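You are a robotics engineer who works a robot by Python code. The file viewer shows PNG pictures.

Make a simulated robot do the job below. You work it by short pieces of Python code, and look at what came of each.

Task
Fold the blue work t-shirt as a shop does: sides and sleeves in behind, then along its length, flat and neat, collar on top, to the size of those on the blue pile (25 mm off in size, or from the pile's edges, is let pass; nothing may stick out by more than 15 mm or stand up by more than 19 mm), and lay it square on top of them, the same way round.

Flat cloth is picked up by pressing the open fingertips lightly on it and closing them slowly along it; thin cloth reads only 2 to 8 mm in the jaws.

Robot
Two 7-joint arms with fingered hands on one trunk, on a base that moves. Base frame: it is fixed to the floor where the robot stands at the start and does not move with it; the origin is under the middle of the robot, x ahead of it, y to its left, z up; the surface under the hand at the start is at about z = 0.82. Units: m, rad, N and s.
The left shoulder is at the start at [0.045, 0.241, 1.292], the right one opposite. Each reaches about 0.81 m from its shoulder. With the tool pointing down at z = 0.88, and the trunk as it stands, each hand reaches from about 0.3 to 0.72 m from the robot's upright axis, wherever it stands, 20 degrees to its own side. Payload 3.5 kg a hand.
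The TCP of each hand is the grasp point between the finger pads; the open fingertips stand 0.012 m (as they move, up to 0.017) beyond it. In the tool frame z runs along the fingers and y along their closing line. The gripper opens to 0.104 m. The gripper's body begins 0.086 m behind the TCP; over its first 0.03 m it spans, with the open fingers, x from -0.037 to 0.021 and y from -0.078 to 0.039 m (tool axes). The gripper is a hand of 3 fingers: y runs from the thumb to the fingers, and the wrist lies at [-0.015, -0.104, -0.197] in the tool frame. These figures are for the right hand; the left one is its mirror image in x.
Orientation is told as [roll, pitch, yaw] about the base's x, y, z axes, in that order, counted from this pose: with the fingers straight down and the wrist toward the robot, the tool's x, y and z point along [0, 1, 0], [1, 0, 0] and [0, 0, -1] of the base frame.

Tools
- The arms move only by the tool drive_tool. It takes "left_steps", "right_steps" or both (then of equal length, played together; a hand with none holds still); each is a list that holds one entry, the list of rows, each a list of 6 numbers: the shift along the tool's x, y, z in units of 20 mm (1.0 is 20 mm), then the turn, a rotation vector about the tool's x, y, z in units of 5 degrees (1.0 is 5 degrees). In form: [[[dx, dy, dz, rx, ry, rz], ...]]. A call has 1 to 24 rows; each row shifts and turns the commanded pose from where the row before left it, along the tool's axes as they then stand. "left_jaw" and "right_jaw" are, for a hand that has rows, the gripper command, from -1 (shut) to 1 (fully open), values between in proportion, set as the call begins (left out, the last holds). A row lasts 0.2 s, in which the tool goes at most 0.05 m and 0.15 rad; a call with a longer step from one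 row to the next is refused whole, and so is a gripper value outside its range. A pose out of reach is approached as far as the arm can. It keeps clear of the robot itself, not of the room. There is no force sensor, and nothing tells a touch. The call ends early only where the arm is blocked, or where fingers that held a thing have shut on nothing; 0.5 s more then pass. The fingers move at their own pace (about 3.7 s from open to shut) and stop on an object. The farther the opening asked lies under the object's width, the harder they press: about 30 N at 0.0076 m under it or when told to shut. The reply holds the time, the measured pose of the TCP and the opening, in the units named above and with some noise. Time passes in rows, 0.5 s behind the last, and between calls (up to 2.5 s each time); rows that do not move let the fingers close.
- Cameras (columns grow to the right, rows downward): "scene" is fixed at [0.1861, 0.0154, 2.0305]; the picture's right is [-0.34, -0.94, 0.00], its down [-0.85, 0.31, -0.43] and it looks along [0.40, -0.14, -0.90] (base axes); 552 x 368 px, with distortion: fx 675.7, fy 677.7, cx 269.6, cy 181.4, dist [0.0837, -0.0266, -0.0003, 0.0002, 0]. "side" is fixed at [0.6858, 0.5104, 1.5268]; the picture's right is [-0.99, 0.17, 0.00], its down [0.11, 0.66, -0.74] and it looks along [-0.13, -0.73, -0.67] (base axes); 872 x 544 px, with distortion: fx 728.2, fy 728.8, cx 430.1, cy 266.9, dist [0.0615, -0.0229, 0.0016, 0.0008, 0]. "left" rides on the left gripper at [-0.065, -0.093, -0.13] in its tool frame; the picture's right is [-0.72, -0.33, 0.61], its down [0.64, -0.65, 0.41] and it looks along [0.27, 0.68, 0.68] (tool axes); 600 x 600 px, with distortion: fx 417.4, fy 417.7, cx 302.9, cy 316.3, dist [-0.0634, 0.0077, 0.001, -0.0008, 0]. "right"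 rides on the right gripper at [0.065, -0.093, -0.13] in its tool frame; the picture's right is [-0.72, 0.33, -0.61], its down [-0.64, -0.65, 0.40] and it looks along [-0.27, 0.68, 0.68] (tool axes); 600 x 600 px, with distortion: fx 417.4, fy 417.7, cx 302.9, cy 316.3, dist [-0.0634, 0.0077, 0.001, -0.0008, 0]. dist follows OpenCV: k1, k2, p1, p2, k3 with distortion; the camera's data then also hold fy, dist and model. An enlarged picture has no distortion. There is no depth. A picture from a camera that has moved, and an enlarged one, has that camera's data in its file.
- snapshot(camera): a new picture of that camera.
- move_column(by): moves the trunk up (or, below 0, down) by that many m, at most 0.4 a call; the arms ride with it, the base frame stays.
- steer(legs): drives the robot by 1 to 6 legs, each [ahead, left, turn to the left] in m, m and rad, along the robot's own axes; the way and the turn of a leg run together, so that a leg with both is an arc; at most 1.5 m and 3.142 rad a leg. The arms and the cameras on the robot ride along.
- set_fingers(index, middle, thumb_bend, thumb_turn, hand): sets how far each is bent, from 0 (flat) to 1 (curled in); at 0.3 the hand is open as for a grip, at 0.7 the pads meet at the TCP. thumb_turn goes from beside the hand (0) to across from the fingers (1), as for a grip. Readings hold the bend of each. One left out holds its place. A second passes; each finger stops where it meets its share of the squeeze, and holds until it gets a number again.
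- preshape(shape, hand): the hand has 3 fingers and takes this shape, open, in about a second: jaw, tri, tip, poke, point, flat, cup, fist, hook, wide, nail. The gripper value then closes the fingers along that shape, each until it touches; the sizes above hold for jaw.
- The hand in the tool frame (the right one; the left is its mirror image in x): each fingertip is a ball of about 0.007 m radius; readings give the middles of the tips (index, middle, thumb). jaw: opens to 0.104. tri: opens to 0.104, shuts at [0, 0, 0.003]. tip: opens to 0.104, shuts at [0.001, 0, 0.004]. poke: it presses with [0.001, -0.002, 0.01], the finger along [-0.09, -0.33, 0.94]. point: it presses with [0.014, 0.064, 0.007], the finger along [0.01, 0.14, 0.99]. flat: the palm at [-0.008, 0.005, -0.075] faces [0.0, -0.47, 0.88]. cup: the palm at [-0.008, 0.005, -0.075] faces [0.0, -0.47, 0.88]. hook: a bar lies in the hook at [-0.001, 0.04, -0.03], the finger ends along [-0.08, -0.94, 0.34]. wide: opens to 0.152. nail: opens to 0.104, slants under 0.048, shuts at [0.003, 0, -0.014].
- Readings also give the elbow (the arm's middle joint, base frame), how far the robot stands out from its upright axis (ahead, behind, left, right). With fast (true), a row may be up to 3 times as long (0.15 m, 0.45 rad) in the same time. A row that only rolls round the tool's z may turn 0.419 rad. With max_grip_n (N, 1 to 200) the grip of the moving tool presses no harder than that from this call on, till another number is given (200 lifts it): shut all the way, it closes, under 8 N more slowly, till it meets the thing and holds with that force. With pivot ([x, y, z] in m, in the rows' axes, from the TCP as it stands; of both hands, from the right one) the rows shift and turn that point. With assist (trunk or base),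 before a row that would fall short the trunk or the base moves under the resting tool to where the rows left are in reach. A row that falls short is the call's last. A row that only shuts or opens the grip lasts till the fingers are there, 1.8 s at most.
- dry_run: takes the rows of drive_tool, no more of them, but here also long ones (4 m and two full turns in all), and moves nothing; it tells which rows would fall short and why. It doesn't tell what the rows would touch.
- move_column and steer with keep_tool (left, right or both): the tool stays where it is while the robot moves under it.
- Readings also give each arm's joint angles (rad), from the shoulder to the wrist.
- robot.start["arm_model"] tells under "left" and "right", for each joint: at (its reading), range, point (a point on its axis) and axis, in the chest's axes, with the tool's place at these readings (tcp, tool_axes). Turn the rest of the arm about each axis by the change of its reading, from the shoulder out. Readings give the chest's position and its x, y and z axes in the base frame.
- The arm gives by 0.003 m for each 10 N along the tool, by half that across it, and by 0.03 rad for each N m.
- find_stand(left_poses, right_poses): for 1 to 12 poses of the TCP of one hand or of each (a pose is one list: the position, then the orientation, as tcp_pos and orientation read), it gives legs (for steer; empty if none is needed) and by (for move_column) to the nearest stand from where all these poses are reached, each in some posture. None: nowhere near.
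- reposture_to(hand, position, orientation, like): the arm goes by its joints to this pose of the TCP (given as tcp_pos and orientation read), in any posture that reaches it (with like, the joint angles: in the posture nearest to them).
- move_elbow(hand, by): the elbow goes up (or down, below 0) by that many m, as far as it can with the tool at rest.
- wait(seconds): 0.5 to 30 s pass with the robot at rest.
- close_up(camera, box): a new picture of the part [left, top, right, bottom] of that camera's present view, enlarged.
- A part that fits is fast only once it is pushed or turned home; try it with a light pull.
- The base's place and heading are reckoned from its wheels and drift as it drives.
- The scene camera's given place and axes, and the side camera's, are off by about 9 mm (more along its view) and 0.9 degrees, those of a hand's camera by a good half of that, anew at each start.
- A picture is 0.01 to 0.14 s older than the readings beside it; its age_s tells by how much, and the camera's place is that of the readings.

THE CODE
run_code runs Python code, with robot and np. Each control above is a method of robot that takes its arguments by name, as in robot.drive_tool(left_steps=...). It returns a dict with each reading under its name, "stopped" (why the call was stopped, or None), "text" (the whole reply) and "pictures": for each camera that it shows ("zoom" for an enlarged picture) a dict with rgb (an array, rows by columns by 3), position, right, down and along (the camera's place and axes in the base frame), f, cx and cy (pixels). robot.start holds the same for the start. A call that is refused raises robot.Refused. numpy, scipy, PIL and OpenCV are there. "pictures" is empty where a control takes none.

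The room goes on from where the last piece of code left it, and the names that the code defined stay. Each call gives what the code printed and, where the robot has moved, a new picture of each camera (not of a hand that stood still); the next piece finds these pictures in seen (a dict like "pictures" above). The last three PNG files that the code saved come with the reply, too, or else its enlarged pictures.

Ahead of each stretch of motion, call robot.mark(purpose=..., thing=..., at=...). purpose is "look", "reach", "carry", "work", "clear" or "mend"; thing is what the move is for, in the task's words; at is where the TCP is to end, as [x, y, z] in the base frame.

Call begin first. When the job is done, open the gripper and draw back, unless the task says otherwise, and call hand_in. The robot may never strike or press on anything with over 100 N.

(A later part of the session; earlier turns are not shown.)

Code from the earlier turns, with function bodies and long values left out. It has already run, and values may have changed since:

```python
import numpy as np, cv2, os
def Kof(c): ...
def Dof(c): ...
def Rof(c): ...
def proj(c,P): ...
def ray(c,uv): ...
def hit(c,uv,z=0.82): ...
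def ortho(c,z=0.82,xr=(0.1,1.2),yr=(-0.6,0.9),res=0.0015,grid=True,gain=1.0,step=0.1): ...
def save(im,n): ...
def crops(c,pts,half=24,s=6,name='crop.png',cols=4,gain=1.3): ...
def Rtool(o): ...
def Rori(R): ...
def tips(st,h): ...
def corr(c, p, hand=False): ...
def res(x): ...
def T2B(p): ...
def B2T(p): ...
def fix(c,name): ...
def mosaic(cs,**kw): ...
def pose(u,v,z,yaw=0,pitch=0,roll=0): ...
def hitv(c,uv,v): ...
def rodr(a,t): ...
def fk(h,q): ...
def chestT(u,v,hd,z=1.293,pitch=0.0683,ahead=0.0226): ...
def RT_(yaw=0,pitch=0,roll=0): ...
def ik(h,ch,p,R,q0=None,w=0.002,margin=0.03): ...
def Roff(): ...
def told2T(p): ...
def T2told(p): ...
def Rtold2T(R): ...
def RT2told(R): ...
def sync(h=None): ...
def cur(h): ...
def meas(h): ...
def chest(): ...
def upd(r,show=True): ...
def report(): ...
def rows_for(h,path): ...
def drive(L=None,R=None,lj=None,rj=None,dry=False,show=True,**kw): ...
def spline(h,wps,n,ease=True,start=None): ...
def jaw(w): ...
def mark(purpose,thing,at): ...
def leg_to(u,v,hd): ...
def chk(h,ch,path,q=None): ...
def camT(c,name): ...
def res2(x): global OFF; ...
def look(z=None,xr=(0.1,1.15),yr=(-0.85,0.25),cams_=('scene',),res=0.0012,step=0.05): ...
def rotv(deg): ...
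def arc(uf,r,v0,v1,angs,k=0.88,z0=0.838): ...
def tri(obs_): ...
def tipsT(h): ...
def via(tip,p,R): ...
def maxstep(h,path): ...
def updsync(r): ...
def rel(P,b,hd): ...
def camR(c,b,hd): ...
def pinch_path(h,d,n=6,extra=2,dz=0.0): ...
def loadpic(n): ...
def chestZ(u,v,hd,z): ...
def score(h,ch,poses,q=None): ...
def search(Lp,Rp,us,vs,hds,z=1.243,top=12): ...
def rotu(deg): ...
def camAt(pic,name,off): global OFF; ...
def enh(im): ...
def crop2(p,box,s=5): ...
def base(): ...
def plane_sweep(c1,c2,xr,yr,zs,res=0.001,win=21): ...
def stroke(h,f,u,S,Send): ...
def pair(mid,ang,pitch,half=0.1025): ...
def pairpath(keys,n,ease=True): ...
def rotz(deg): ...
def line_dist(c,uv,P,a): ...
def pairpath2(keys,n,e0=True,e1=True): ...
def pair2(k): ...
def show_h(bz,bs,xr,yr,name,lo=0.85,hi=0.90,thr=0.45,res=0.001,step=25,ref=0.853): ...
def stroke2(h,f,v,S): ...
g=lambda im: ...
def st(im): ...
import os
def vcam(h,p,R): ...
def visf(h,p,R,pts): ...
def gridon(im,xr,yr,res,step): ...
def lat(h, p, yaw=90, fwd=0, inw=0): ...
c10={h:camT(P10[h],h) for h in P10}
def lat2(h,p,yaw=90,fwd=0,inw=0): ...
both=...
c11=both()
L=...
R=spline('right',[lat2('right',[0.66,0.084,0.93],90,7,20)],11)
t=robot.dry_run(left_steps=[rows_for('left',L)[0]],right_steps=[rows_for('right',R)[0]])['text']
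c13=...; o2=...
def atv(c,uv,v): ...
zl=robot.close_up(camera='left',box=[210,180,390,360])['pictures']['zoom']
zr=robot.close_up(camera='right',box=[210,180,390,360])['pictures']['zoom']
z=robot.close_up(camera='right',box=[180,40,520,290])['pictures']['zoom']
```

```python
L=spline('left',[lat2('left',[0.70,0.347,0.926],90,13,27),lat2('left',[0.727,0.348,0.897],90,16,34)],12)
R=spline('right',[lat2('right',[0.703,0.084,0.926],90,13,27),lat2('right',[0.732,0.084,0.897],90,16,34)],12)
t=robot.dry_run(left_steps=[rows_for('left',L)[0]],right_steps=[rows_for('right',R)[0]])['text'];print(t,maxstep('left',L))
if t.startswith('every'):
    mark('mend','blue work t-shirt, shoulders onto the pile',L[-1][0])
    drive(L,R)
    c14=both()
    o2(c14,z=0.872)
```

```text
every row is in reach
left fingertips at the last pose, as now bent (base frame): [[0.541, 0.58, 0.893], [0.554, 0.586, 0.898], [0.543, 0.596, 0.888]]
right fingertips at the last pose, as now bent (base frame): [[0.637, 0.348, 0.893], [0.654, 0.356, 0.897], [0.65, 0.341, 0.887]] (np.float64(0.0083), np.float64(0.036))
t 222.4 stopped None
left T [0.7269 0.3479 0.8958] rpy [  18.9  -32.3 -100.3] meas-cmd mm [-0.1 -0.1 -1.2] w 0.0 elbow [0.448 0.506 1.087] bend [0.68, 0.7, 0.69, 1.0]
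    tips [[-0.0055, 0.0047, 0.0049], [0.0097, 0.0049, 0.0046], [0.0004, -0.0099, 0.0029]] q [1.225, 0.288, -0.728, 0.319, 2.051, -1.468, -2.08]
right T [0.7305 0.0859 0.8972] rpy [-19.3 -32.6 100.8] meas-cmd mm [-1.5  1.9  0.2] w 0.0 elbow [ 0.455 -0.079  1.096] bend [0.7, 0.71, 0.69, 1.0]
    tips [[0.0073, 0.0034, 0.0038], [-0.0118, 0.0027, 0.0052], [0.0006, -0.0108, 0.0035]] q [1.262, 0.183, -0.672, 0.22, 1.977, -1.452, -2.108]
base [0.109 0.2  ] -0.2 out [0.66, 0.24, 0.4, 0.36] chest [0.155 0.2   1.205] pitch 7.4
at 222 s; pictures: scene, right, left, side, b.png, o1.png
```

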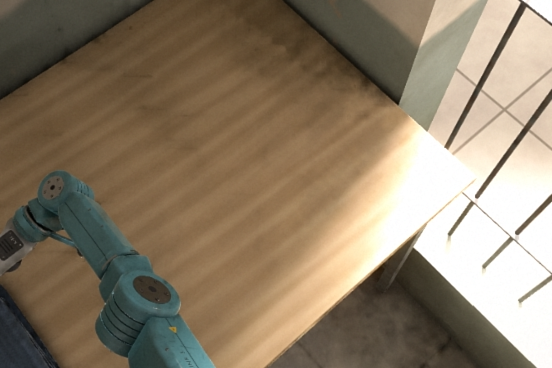

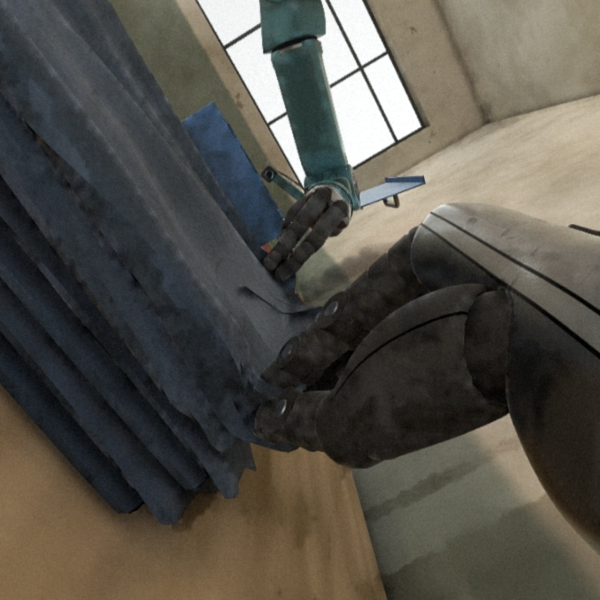

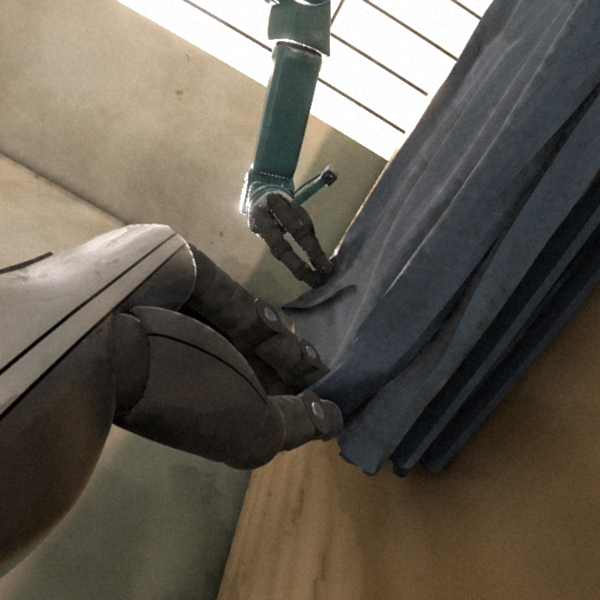

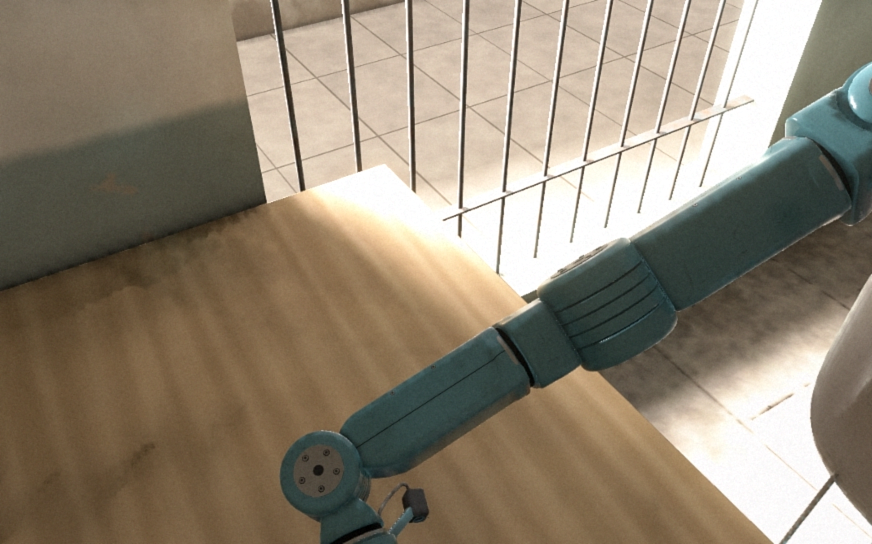

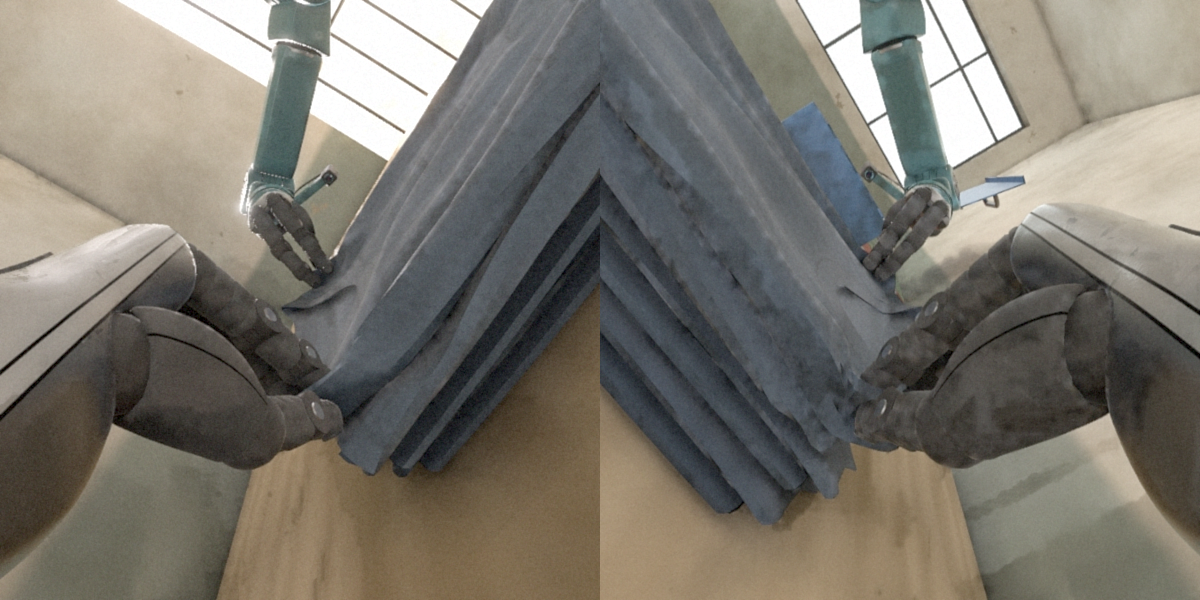

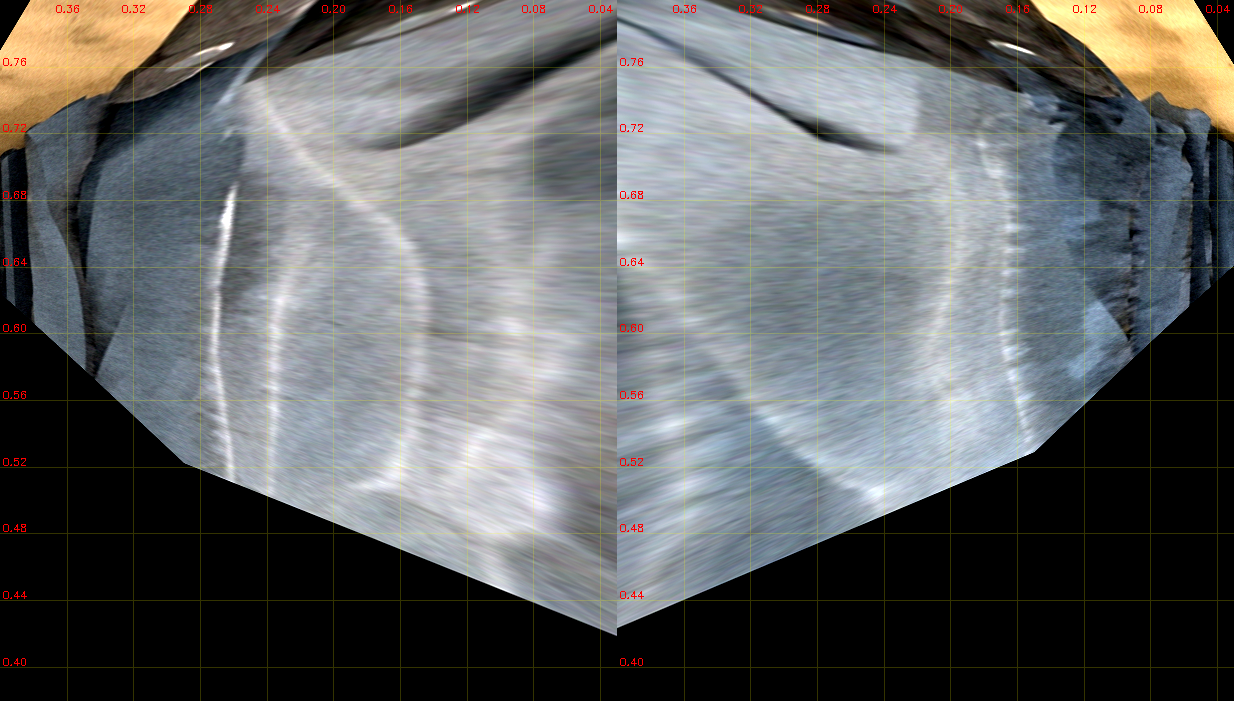

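```python
def sideo(c,v,U=(0.42,0.82),Zr=(0.81,0.93),res=0.0004):
    us=np.arange(U[0],U[1],res); zs=np.arange(Zr[1],Zr[0],-res)
    Zg,Ug=np.meshgrid(zs,us,indexing='ij')
    uv=proj(c,np.c_[Ug.ravel(),np.full(Ug.size,v),Zg.ravel()]).astype(np.float32)
    im=st(cv2.remap(np.ascontiguousarray(c['rgb']),uv[:,0].reshape(Ug.shape),uv[:,1].reshape(Ug.shape),cv2.INTER_CUBIC))
    ov=im.copy()
    for z in np.arange(0.82,Zr[1],0.01):
        r=int((Zr[1]-z)/res); cv2.line(ov,(0,r),(im.shape[1],r),(255,255,0),1)
        for I in (im,ov): cv2.putText(I,'%.2f'%z,(2,r-2),0,0.4,(255,0,0),1)
    for u in np.arange(np.ceil(U[0]/0.02)*0.02,U[1],0.02):
        q=int((u-U[0])/res); cv2.line(ov,(q,0),(q,im.shape[0]),(255,255,0),1)
        for I in (im,ov): cv2.putText(I,'%.2f'%u,(q-12,12),0,0.4,(255,0,0),1)
    return cv2.addWeighted(im,0.85,ov,0.15,0)
print([np.round(c14[h]['position'],3) for h in c14])
save(np.vstack([sideo(c14['left'],0.35),sideo(c14['right'],0.078)]),'o1.png')
zl=robot.close_up(camera='left',box=[270,150,600,480])['pictures']['zoom'];zr=robot.close_up(camera='right',box=[0,190,340,530])['pictures']['zoom']
save(np.hstack([st(zl['rgb']),st(zr['rgb'])]),'z.png')
```

```text
[array([0.645, 0.502, 0.934]), array([ 0.656, -0.063,  0.933])]
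at 222 s; pictures: o1.png, z.png
```

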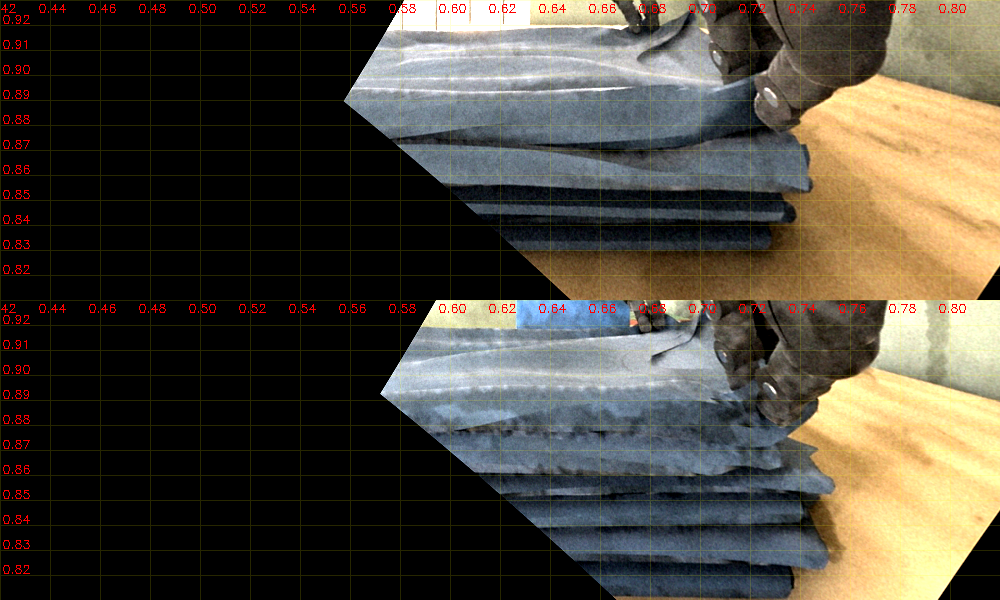

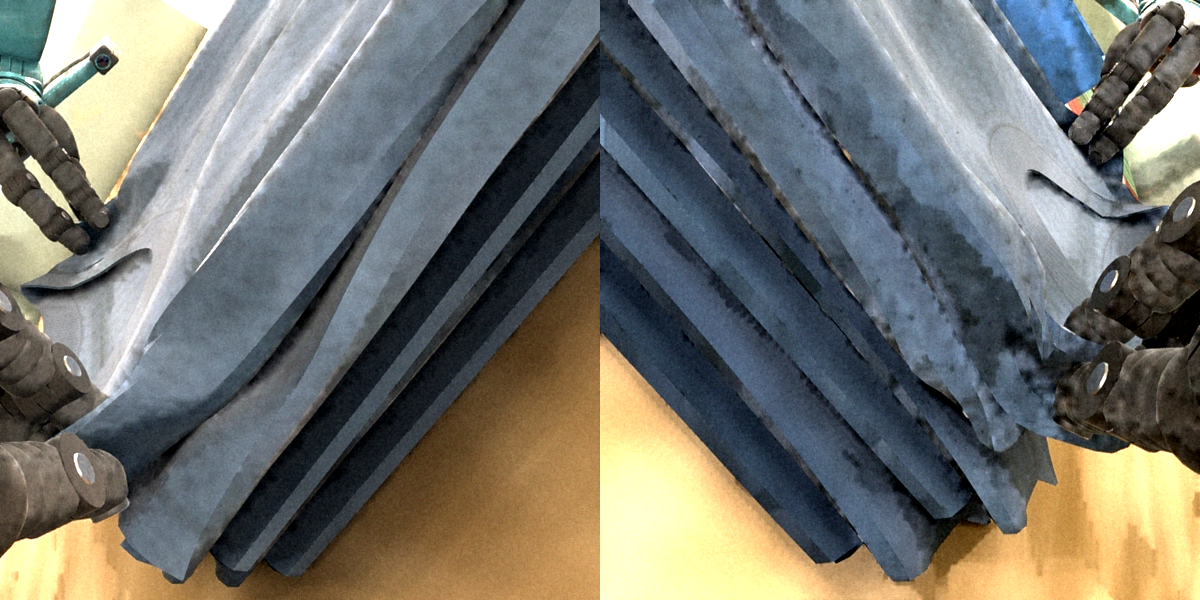

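```python
L=spline('left',[lat2('left',[0.727,0.350,0.888],90,18,34)],4)
R=spline('right',[lat2('right',[0.732,0.081,0.887],90,20,34)],4)
t=robot.dry_run(left_steps=[rows_for('left',L)[0]],right_steps=[rows_for('right',R)[0]])['text'];print(t[:200])
if t.startswith('every'):
    drive(L,R,show=False)
    def openpath(h,d,n=5):
        p,Q=cur(h); return [(p+Q[:,1]*d*(i+1)/n,Q) for i in range(n)]
    mark('clear','blue work t-shirt',L[-1][0])
    drive(openpath('left',0.004),openpath('right',0.004),lj=jaw(0.022),rj=jaw(0.022))
    zl=robot.close_up(camera='left',box=[200,200,500,500])['pictures']['zoom'];zr=robot.close_up(camera='right',box=[100,200,400,500])['pictures']['zoom']
    save(np.hstack([st(zl['rgb']),st(zr['rgb'])]),'z.png')
```

```text
every row is in reach
left fingertips at the last pose, as now bent (base frame): [[0.54, 0.582, 0.884], [0.553, 0.588, 0.889], [0.542, 0.598, 0.879]]
right fingertips at the last pose, as now bent (b
t 225.8 stopped None
left T [0.7263 0.3469 0.8884] rpy [  21.3  -32.3 -101.7] meas-cmd mm [ 0.   0.2 -1.7] w 0.0241 elbow [0.442 0.513 1.075] bend [0.62, 0.62, 0.6, 1.0]
    tips [[-0.0062, 0.0181, 0.0042], [0.0113, 0.0178, 0.0044], [0.0002, -0.0195, 0.0039]] q [1.183, 0.307, -0.716, 0.386, 2.056, -1.442, -2.098]
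right T [0.7317 0.0859 0.8882] rpy [-23.6 -32.1 103.2] meas-cmd mm [ 0.4  1.6 -0.9] w 0.0237 elbow [ 0.445 -0.094  1.074] bend [0.62, 0.62, 0.6, 1.0]
    tips [[0.0066, 0.0182, 0.0043], [-0.0111, 0.0173, 0.0036], [-0.0004, -0.0184, 0.0035]] q [1.185, 0.23, -0.663, 0.374, 1.99, -1.4, -2.117]
base [0.109 0.2  ] -0.2 out [0.65, 0.24, 0.4, 0.37] chest [0.156 0.2   1.204] pitch 7.4
at 226 s; pictures: scene, right, left, side, z.png
```

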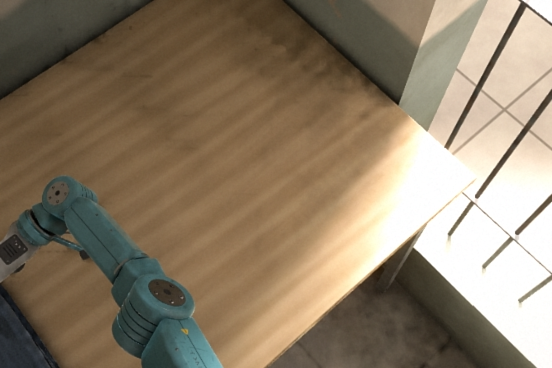

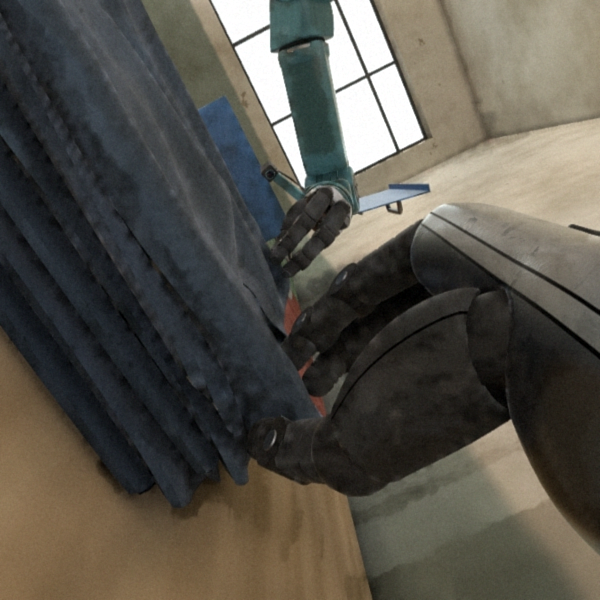

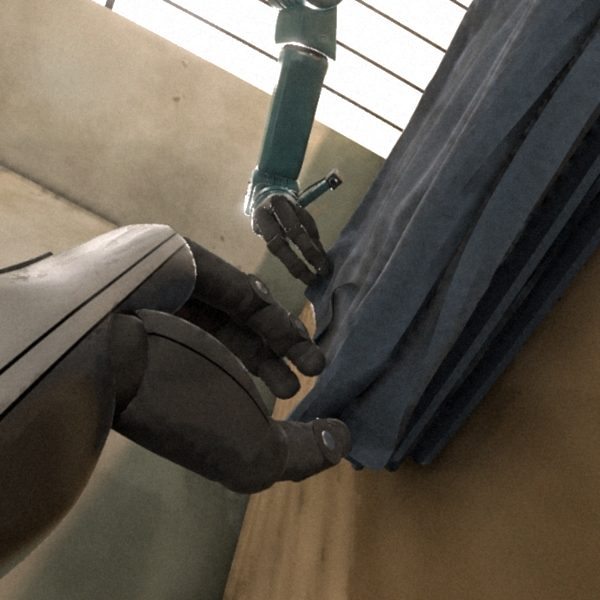

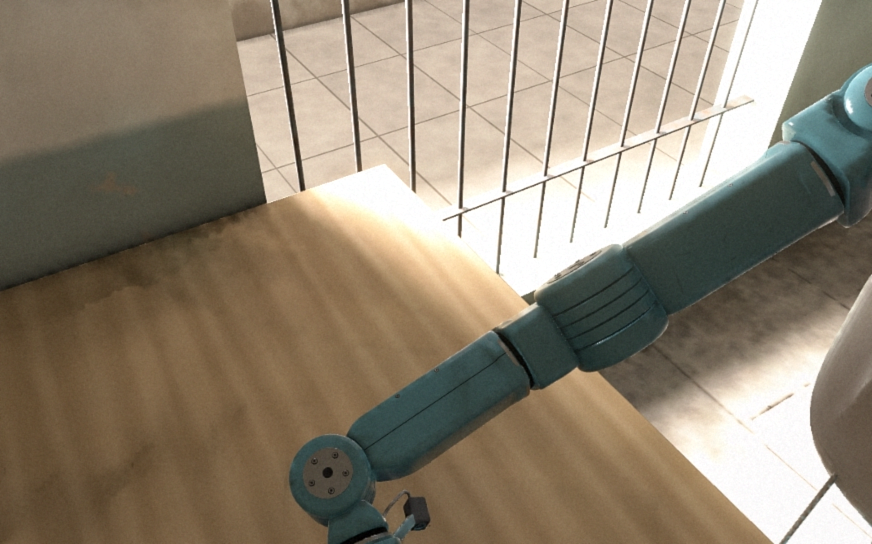

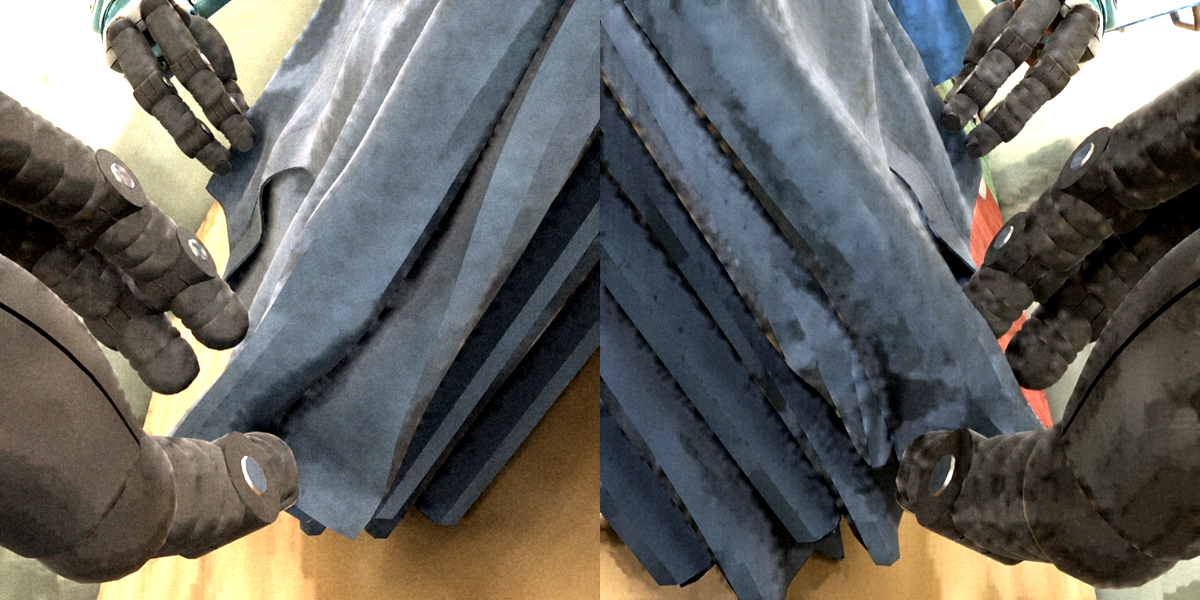

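```python
U,V=np.meshgrid(np.linspace(0.41,0.79,11),np.linspace(0.06,0.37,9),indexing='ij'); pts=np.c_[U.ravel(),V.ravel(),np.full(U.size,0.875)]
res_=[]
for u in np.arange(0.5,0.76,0.05):
  for v in np.arange(0.32,0.47,0.035):
    for z in (0.96,1.0,1.04):
      for yaw in range(-135,0,15):
        for pitch in (0,12,24,36):
            ok=visf('left',[u,v,z],rotz(yaw)@rotv(pitch)@RT_(0),pts); res_.append((ok.mean(),u,v,z,yaw,pitch))
res_=np.array(res_)
for z in (0.96,1.0,1.04):
  for u in np.arange(0.5,0.76,0.05):
    a=res_[(res_[:,3]==z)&(abs(res_[:,1]-u)<1e-6)]; a=a[np.argsort(-a[:,0])[:2]]; print(np.round(a,2).tolist())
```

```text
[[0.77, 0.5, 0.46, 0.96, -45.0, 0.0], [0.75, 0.5, 0.46, 0.96, -60.0, 0.0]]
[[0.76, 0.55, 0.46, 0.96, -60.0, 0.0], [0.74, 0.55, 0.42, 0.96, -60.0, 0.0]]
[[0.74, 0.6, 0.46, 0.96, -75.0, 0.0], [0.72, 0.6, 0.42, 0.96, -75.0, 0.0]]
[[0.73, 0.65, 0.46, 0.96, -90.0, 0.0], [0.71, 0.65, 0.42, 0.96, -90.0, 0.0]]
[[0.73, 0.7, 0.42, 0.96, -105.0, 0.0], [0.73, 0.7, 0.46, 0.96, -105.0, 0.0]]
[[0.74, 0.75, 0.42, 0.96, -105.0, 0.0], [0.74, 0.75, 0.46, 0.96, -105.0, 0.0]]
[[0.82, 0.5, 0.46, 1.0, -45.0, 0.0], [0.8, 0.5, 0.39, 1.0, -45.0, 12.0]]
[[0.81, 0.55, 0.46, 1.0, -60.0, 0.0], [0.77, 0.55, 0.42, 1.0, -60.0, 0.0]]
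[[0.77, 0.6, 0.46, 1.0, -75.0, 0.0], [0.75, 0.6, 0.42, 1.0, -75.0, 0.0]]
[[0.79, 0.65, 0.46, 1.0, -75.0, 0.0], [0.76, 0.65, 0.42, 1.0, -75.0, 0.0]]
[[0.81, 0.7, 0.46, 1.0, -90.0, 0.0], [0.77, 0.7, 0.42, 1.0, -90.0, 0.0]]
[[0.84, 0.75, 0.46, 1.0, -105.0, 0.0], [0.81, 0.75, 0.42, 1.0, -105.0, 0.0]]
[[0.87, 0.5, 0.46, 1.04, -45.0, 12.0], [0.86, 0.5, 0.42, 1.04, -45.0, 12.0]]
[[0.83, 0.55, 0.46, 1.04, -60.0, 0.0], [0.82, 0.55, 0.46, 1.04, -60.0, 12.0]]
[[0.81, 0.6, 0.46, 1.04, -75.0, 0.0], [0.79, 0.6, 0.46, 1.04, -75.0, 12.0]]
[[0.82, 0.65, 0.46, 1.04, -75.0, 0.0], [0.79, 0.65, 0.42, 1.04, -75.0, 0.0]]
[[0.87, 0.7, 0.46, 1.04, -90.0, 0.0], [0.82, 0.7, 0.42, 1.04, -90.0, 0.0]]
[[0.87, 0.75, 0.46, 1.04, -90.0, 0.0], [0.85, 0.75, 0.42, 1.04, -105.0, 0.0]]
at 226 s; pictures: none, as the robot has not moved
```

```python
pl=np.array([0.505,0.40,1.0]);pr=np.array([0.505,0.03,1.0])
L=spline('left',[lat2('left',[0.724,0.369,0.897],90,18,30),lat2('left',[0.70,0.39,0.94],86,13,18),(pl,rotz(-45)@rotv(10)@RT_(0))],16)
R=spline('right',[lat2('right',[0.729,0.062,0.897],90,20,30),lat2('right',[0.70,0.04,0.94],86,13,18),(pr,rotz(45)@rotv(10)@RT_(0))],16)
t=robot.dry_run(left_steps=[rows_for('left',L)[0]],right_steps=[rows_for('right',R)[0]])['text'];print(t[:200],maxstep('left',L))
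if t.startswith('every'):
    mark('clear','blue work t-shirt',pl)
    drive(L,R)
    c15=both()
    o2(c15,z=0.875,X=(0.38,0.82))
```

```text
every row is in reach
left fingertips at the last pose, as now bent (base frame): [[0.331, 0.543, 0.992], [0.338, 0.558, 0.992], [0.3, 0.563, 0.999]]
right fingertips at the last pose, as now bent (ba (np.float64(0.0233), np.float64(0.11))
t 229.4 stopped None
left T [0.505  0.3996 0.9985] rpy [  0.3   9.8 -44.9] meas-cmd mm [-0.  -0.4 -1.5] w 0.0241 elbow [0.331 0.694 1.144] bend [0.62, 0.62, 0.6, 1.0]
    tips [[-0.0062, 0.0181, 0.0042], [0.0113, 0.0178, 0.0044], [0.0002, -0.0195, 0.0039]] q [1.255, 1.082, -1.021, 2.3, 1.342, -1.375, 0.368]
right T [0.5053 0.0288 0.9991] rpy [-0.2  9.5 45.2] meas-cmd mm [ 0.3 -1.2 -0.9] w 0.0237 elbow [ 0.354 -0.272  1.121] bend [0.62, 0.62, 0.6, 1.0]
    tips [[0.0066, 0.0182, 0.0043], [-0.0111, 0.0173, 0.0036], [-0.0004, -0.0184, 0.0035]] q [1.201, 0.941, -0.953, 2.293, 1.274, -1.475, 0.426]
base [0.109 0.2  ] -0.2 out [0.45, 0.24, 0.56, 0.54] chest [0.156 0.2   1.203] pitch 7.4
at 229 s; pictures: scene, right, left, side, b.png, o1.png
```

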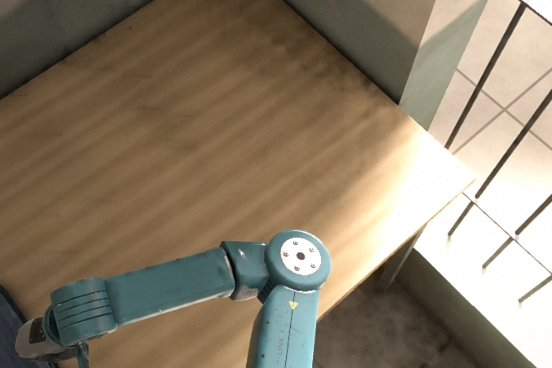

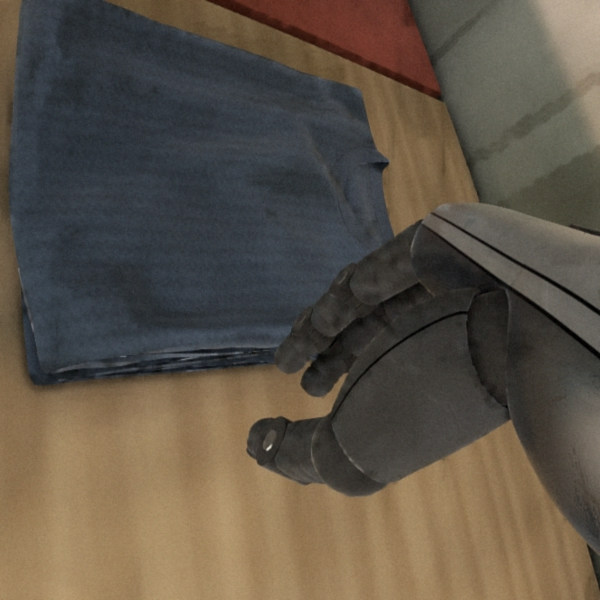

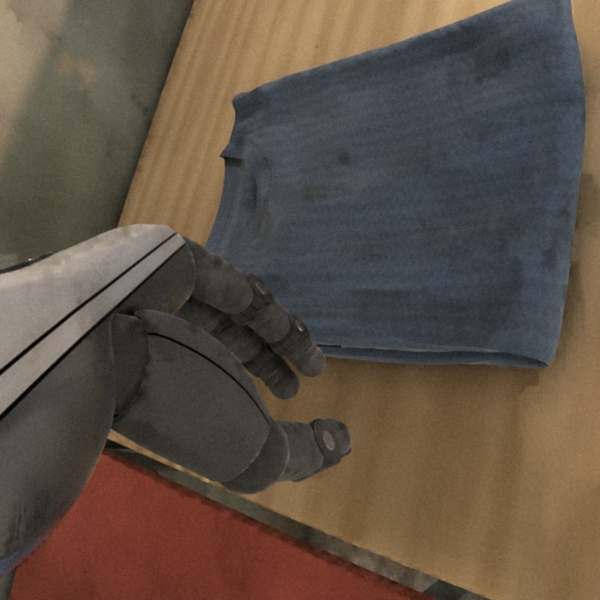

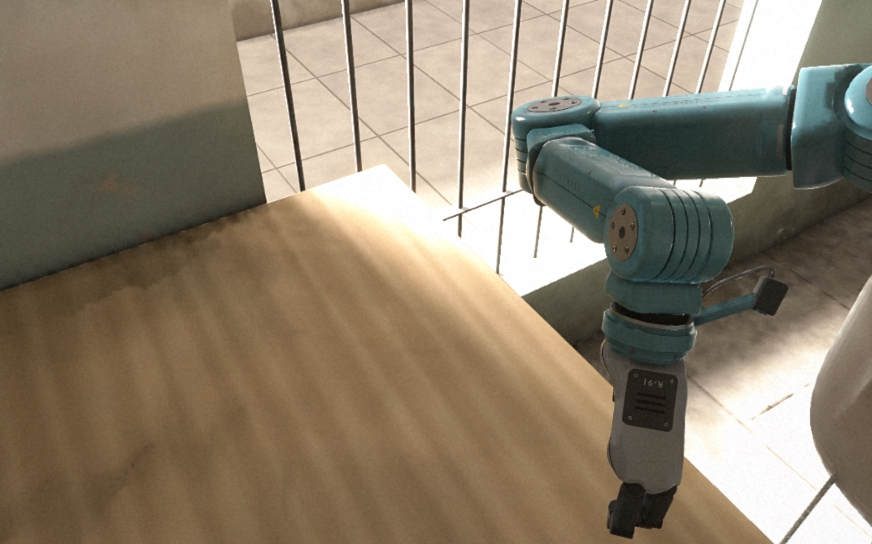

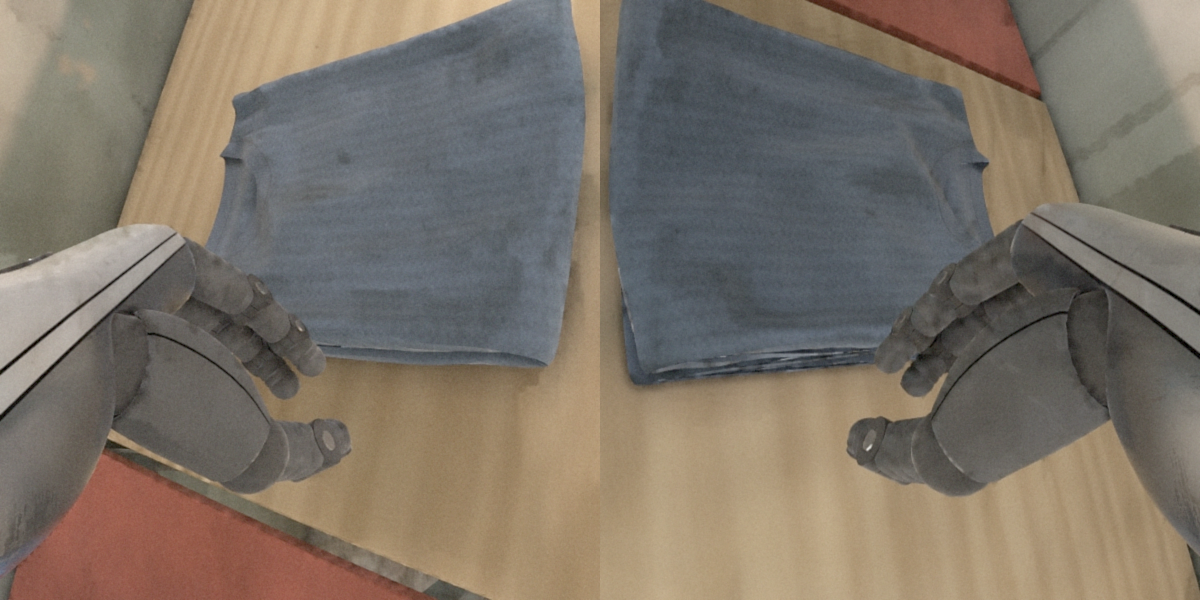

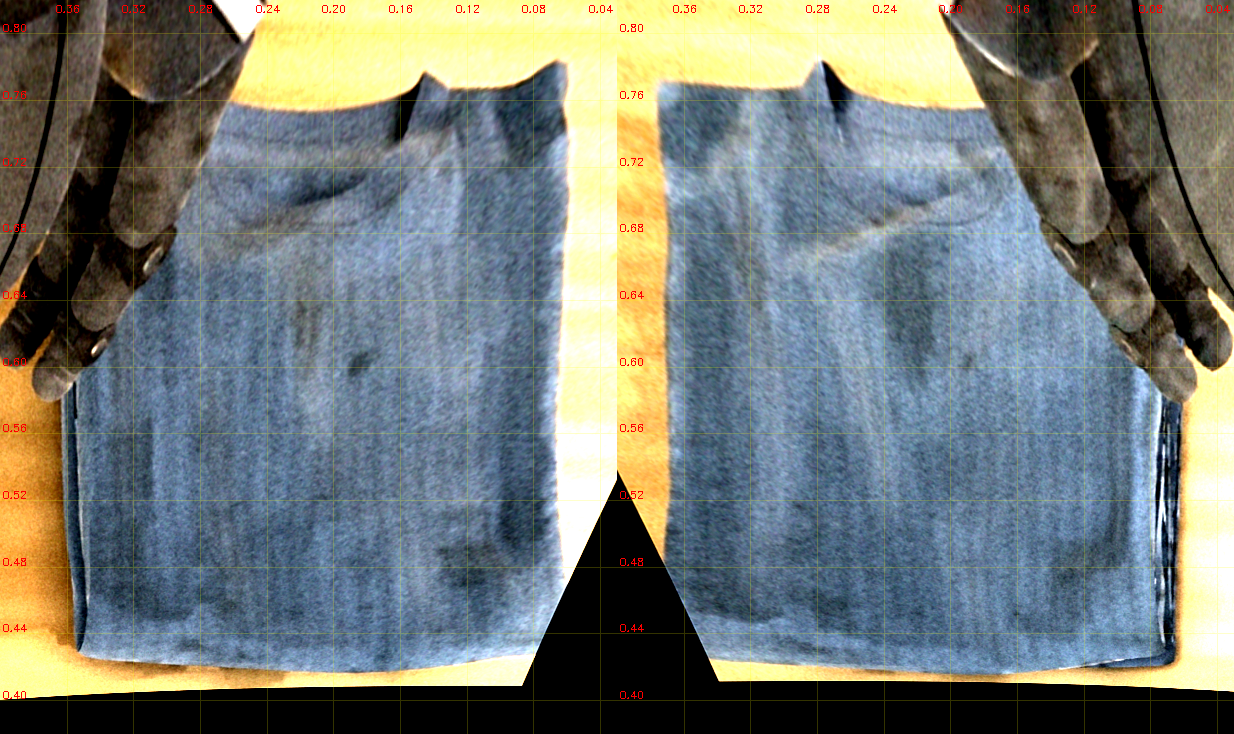

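```python
def zoomavg(h,box,n=3):
    Ps=[robot.close_up(camera=h,box=box)['pictures']['zoom'] for _ in range(n)]
    c=camT(Ps[0],h); c['rgb']=np.mean([p['rgb'] for p in Ps],0).astype(np.float32); return c
def boxfor(c,X,Y,z=0.885):
    uv=proj(c,[[x,y,zz] for x in X for y in Y for zz in (0.86,0.91)]); lo=uv.min(0)-4;hi=uv.max(0)+4
    s=(hi-lo).max(); m=(lo+hi)/2; lo=np.clip(m-s/2,0,600-s); return [int(lo[0]),int(lo[1]),int(lo[0]+s),int(lo[1]+s)]
def sweep2(c1,c2,X,Y,zs,res=0.0005,win=41,s0=1.2,s1=4):
    S=[]
    for z in zs:
        I=[]
        for c in (c1,c2):
            o=ortho(c,z=z,xr=X,yr=Y,res=res,grid=False).astype(np.float32); ok=(o[:,:,2]>o[:,:,0]+3)
            a=np.log(o.mean(2)+5); a=cv2.GaussianBlur(a,(0,0),s0)-cv2.GaussianBlur(a,(0,0),s1); a=np.clip(a,-0.02,0.02)
            I.append(a*cv2.erode(ok.astype(np.uint8),np.ones((9,9))))
        f=lambda J:cv2.blur(J,(win,win))
        S.append(f(I[0]*I[1])/np.sqrt(f(I[0]**2)*f(I[1]**2)+1e-11))
    return np.array(S)
X=(0.54,0.66);Y=(0.15,0.27)
ca=zoomavg('left',boxfor(c15['left'],X,Y));cb=zoomavg('right',boxfor(c15['right'],X,Y))
zs=np.arange(0.86,0.91,0.0005)
S=sweep2(ca,cb,X,Y,zs)
bz=zs[S.argmax(0)];bs=S.max(0)
print(np.round((bz[20::40,20::40]-0.853)*1000));print(np.round(bs[20::40,20::40],2))
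save(np.hstack([st(ortho(c,z=0.88,xr=X,yr=Y,res=0.00025,grid=False)) for c in (ca,cb)]),'z.png')
```

```text
[[35. 33. 35. 22. 21. 39.]
 [34. 34.  8. 23. 23. 26.]
 [27. 33. 53. 24. 25. 27.]
 [25. 40. 51. 24. 25. 27.]
 [24. 56. 28. 24. 23. 24.]
 [23. 50. 28. 24. 22. 23.]]
[[0.28 0.27 0.26 0.43 0.48 0.4 ]
 [0.34 0.45 0.2  0.58 0.51 0.53]
 [0.29 0.58 0.22 0.75 0.37 0.73]
 [0.56 0.29 0.3  0.75 0.69 0.74]
 [0.6  0.33 0.33 0.68 0.76 0.56]
 [0.56 0.31 0.4  0.65 0.83 0.79]]
at 229 s; pictures: z.png
```

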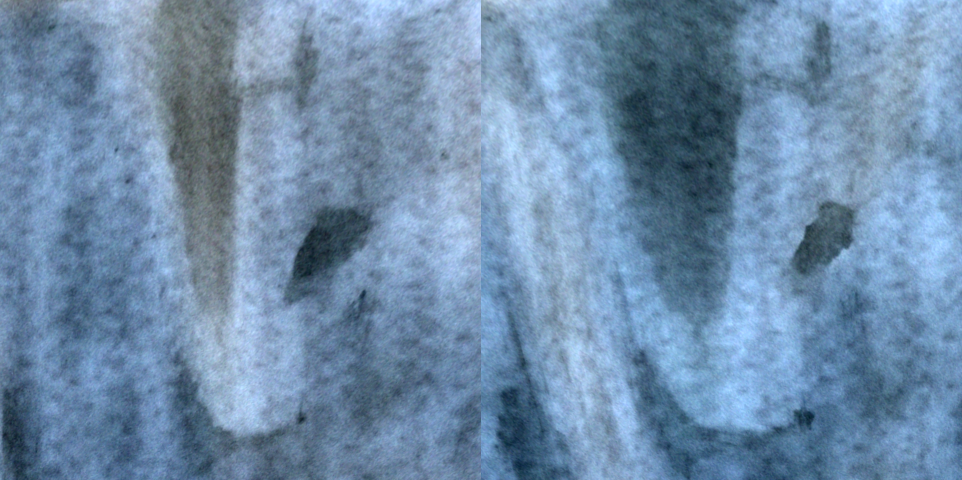

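```python
import time
def feat(c,z,X,Y,res):
    o=ortho(c,z=z,xr=X,yr=Y,res=res,grid=False).astype(np.float32); ok=(o[:,:,2]>o[:,:,0]+3)
    a=np.log(o.mean(2)+5); a=cv2.GaussianBlur(a,(0,0),1.0)-cv2.GaussianBlur(a,(0,0),3.5)
    a=a/np.sqrt(cv2.GaussianBlur(a*a,(0,0),5)+1e-6)
    return a*cv2.erode(ok.astype(np.uint8),np.ones((7,7)))
def sweep3(c1,c2,X,Y,zs,res=0.0005,cell=8,half=2):
    Vv=[]
    for z in zs:
        p=feat(c1,z,X,Y,res)*feat(c2,z,X,Y,res); H,W=p.shape[0]//cell,p.shape[1]//2
        Vv.append(cv2.resize(p[:H*cell,:W*2],(W,H),interpolation=cv2.INTER_AREA))
    Vv=np.array(Vv); dz=zs[1]-zs[0]; best=np.full(Vv.shape,-9,np.float32)
    for sv in np.arange(-0.6,0.61,0.1):
        A=sum(np.roll(Vv,(-int(round(sv*j*2*res/dz)),-j),(0,2)) for j in range(-8,9))/17
        for su in (-0.3,-0.15,0,0.15,0.3):
            B=sum(np.roll(A,(-int(round(su*i*cell*res/dz)),-i),(0,1)) for i in range(-half,half+1))/(2*half+1)
            best=np.maximum(best,B-0.08*abs(sv)-0.15*abs(su))
    us=X[1]-(np.arange(best.shape[1])+0.5)*cell*res; vs=Y[1]-(np.arange(best.shape[2])+0.5)*2*res
    return us,vs,zs[best.argmax(0)],best.max(0)
def hmap(c,U0=(0.42,0.54,0.66),V0=(0.065,0.165,0.265),zs=np.arange(0.855,0.912,0.0005)):
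    out={}
    for u0 in U0:
        for v0 in V0:
            X=(u0-0.012,u0+0.132);Y=(v0-0.012,v0+0.112)
            ca=zoomavg('left',boxfor(c['left'],X,Y),2);cb=zoomavg('right',boxfor(c['right'],X,Y),2)
            us,vs,bz,bs=sweep3(ca,cb,X,Y,zs)
            for u in np.arange(u0+0.01,u0+0.12,0.02):
                for v in np.arange(v0+0.005,v0+0.1,0.01):
                    i=np.abs(us-u).argmin();j=np.abs(vs-v).argmin(); out[(round(u,3),round(v,3))]=(bz[i,j],bs[i,j])
    return out
def prh(out,thr=0.33):
    us=sorted({k[0] for k in out},reverse=True);vs=sorted({k[1] for k in out},reverse=True)
    print('     '+' '.join('%3d'%round(v*1000) for v in vs))
    for u in us: print('%.2f '%u+' '.join(('%3d'%round((out[u,v][0]-0.853)*1000) if out[u,v][1]>thr else '  .') for v in vs))
t0=time.time();H15=hmap(c15);prh(H15);print(time.time()-t0)
save(np.zeros((10,10,3),np.uint8),'z.png')
```

```text
code140:4: RuntimeWarning: invalid value encountered in log
  a=np.log(o.mean(2)+5); a=cv2.GaussianBlur(a,(0,0),1.0)-cv2.GaussianBlur(a,(0,0),3.5)
     360 350 340 330 320 310 300 290 280 270 260 250 240 230 220 210 200 190 180 170 160 150 140 130 120 110 100  90  80  70
0.77   .   .   .   .   .   .   .   .   .   .   .   .   .   .   .   .   .   .   .   .   .   .   .   .   .   .   .   .   .   .
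0.75   .   .   .   .   .   .   .   .   .   .   .   .   .   .   .   .   .  17   .   .   .   .   .   .   .   .   .   .   .   .
0.73   .   .   .   .   .   .   .   .   .   .   .   .   .   .   .   .   .  31   .   .   .   .   .   .   .   .   .   .   .   .
0.71   .   .   .   .   .   .   .   .   .   .   .   .   .   .   .   .   .   .   .   .   .   .   .   .   .   .   .   .   .   .
0.69   .   .   .   .   .   .   .   .   .   .   .   .   .   .   .   .   .  24  24   .   .   .   .   .   .   .   .   .   .   .
0.67   .   .   .   .   .   .   .   .   .   .   .   .   .   .   .   .   .   .   .  22  32   .   .   .   .   .   .   .   .   .
0.65   .   .   .   .   .   .   .   .  33   .   .   .   .   .   .   .  22  21  21  22  39  24  23   .   .   .   .   .   .   .
0.63   .   .   .   .   .   .  31  32  31  31  33  34  34   .   .   .  23  22  23  25  26  25  24  24  25   .   .   .   .   .
0.61   .   .   .   .  27  28  29  30  29  28  29  31  33  32   .  24  23  24  25  27  27  26  25  26  26  27   .   .   .   .
0.59   .   .  37  33  29  28  29  30  28  26  25  28  31  31  29  24  24  24  25  26  27  27  27  26  26  27  29  10   .   .
0.57   .   .   .  34  30  28  29  29  28  25  24  25  28  30  29  26  24  24  23  23  24  26  25  25  24  25  28   .   .   .
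0.55   .   .   .   .  30  28  28  29  28  25  23  23  25  28  28  26  24  22  22  22  23  23  23  22  23  24  27   .   .   .
0.53   .   .   .   .  30  28  28  28  27  25  22  21  22  25  26  25  23  22  22  23  23  23  23  23  23  23   .   .   .   .
0.51   .   .   .   .   .   .  29  29  28  25  22  21  21  22  22  22  23  24  24  25  25  25  25  25  24   .   .   .   .   .
0.49   .   .   .   .   .   .   .  31  30  28  24  22  20  20  19  20  21  23  26  27  27  25  24  24   .   .   .   .   .   .
0.47   .   .   .   .   .   .   .   .  31  29  27  23  21  19  19  19  20  23  26  28  28  27  27   .   .   .   .   .   .   .
0.45   .   .   .   .   .   .   .   .   .  29  26  23  21  20  20  19  20  21  24  27  29  29   .   .   .   .   .   .   .   .
0.43   .   .   .   .   .   .   .   .   .   .   .   .   .   .   .   .   .   .   .   .   .   .   .   .   .   .   .   .   .   .
47.49621248245239
at 229 s; pictures: z.png
```

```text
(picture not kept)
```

```python
lf=[f[:-4] for f in sorted(os.listdir('pics')) if f.endswith('left.png')];rf=[f[:-4] for f in sorted(os.listdir('pics')) if f.endswith('right.png')];zf=[f[:-4] for f in sorted(os.listdir('pics')) if 'zoom' in f and f.endswith('png')]
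for n in lf[-4:]+rf[-4:]: print(n,np.round(camT(loadpic(n),n[4:])['position'],3))
cRel={'left':camT(zl,'left'),'right':camT(zr,'right')}
print([np.round(cRel[h]['position'],3) for h in cRel])
za=zoomavg('left',[190,70,350,230]);zb=zoomavg('right',[270,60,430,220])
save(np.vstack([np.hstack([st(za['rgb']),st(zb['rgb'])]),np.hstack([st(cRel['left']['rgb']),st(cRel['right']['rgb'])])]),'z.png')
```

```text
310_left [0.645 0.502 0.934]
318_left [0.643 0.501 0.923]
321_left [0.406 0.401 1.147]
323_left [0.406 0.401 1.147]
310_right [ 0.656 -0.063  0.933]
318_right [ 0.655 -0.063  0.919]
322_right [0.412 0.024 1.141]
323_right [0.412 0.024 1.141]
[array([0.643, 0.501, 0.923]), array([ 0.655, -0.063,  0.919])]
at 229 s; pictures: z.png
```

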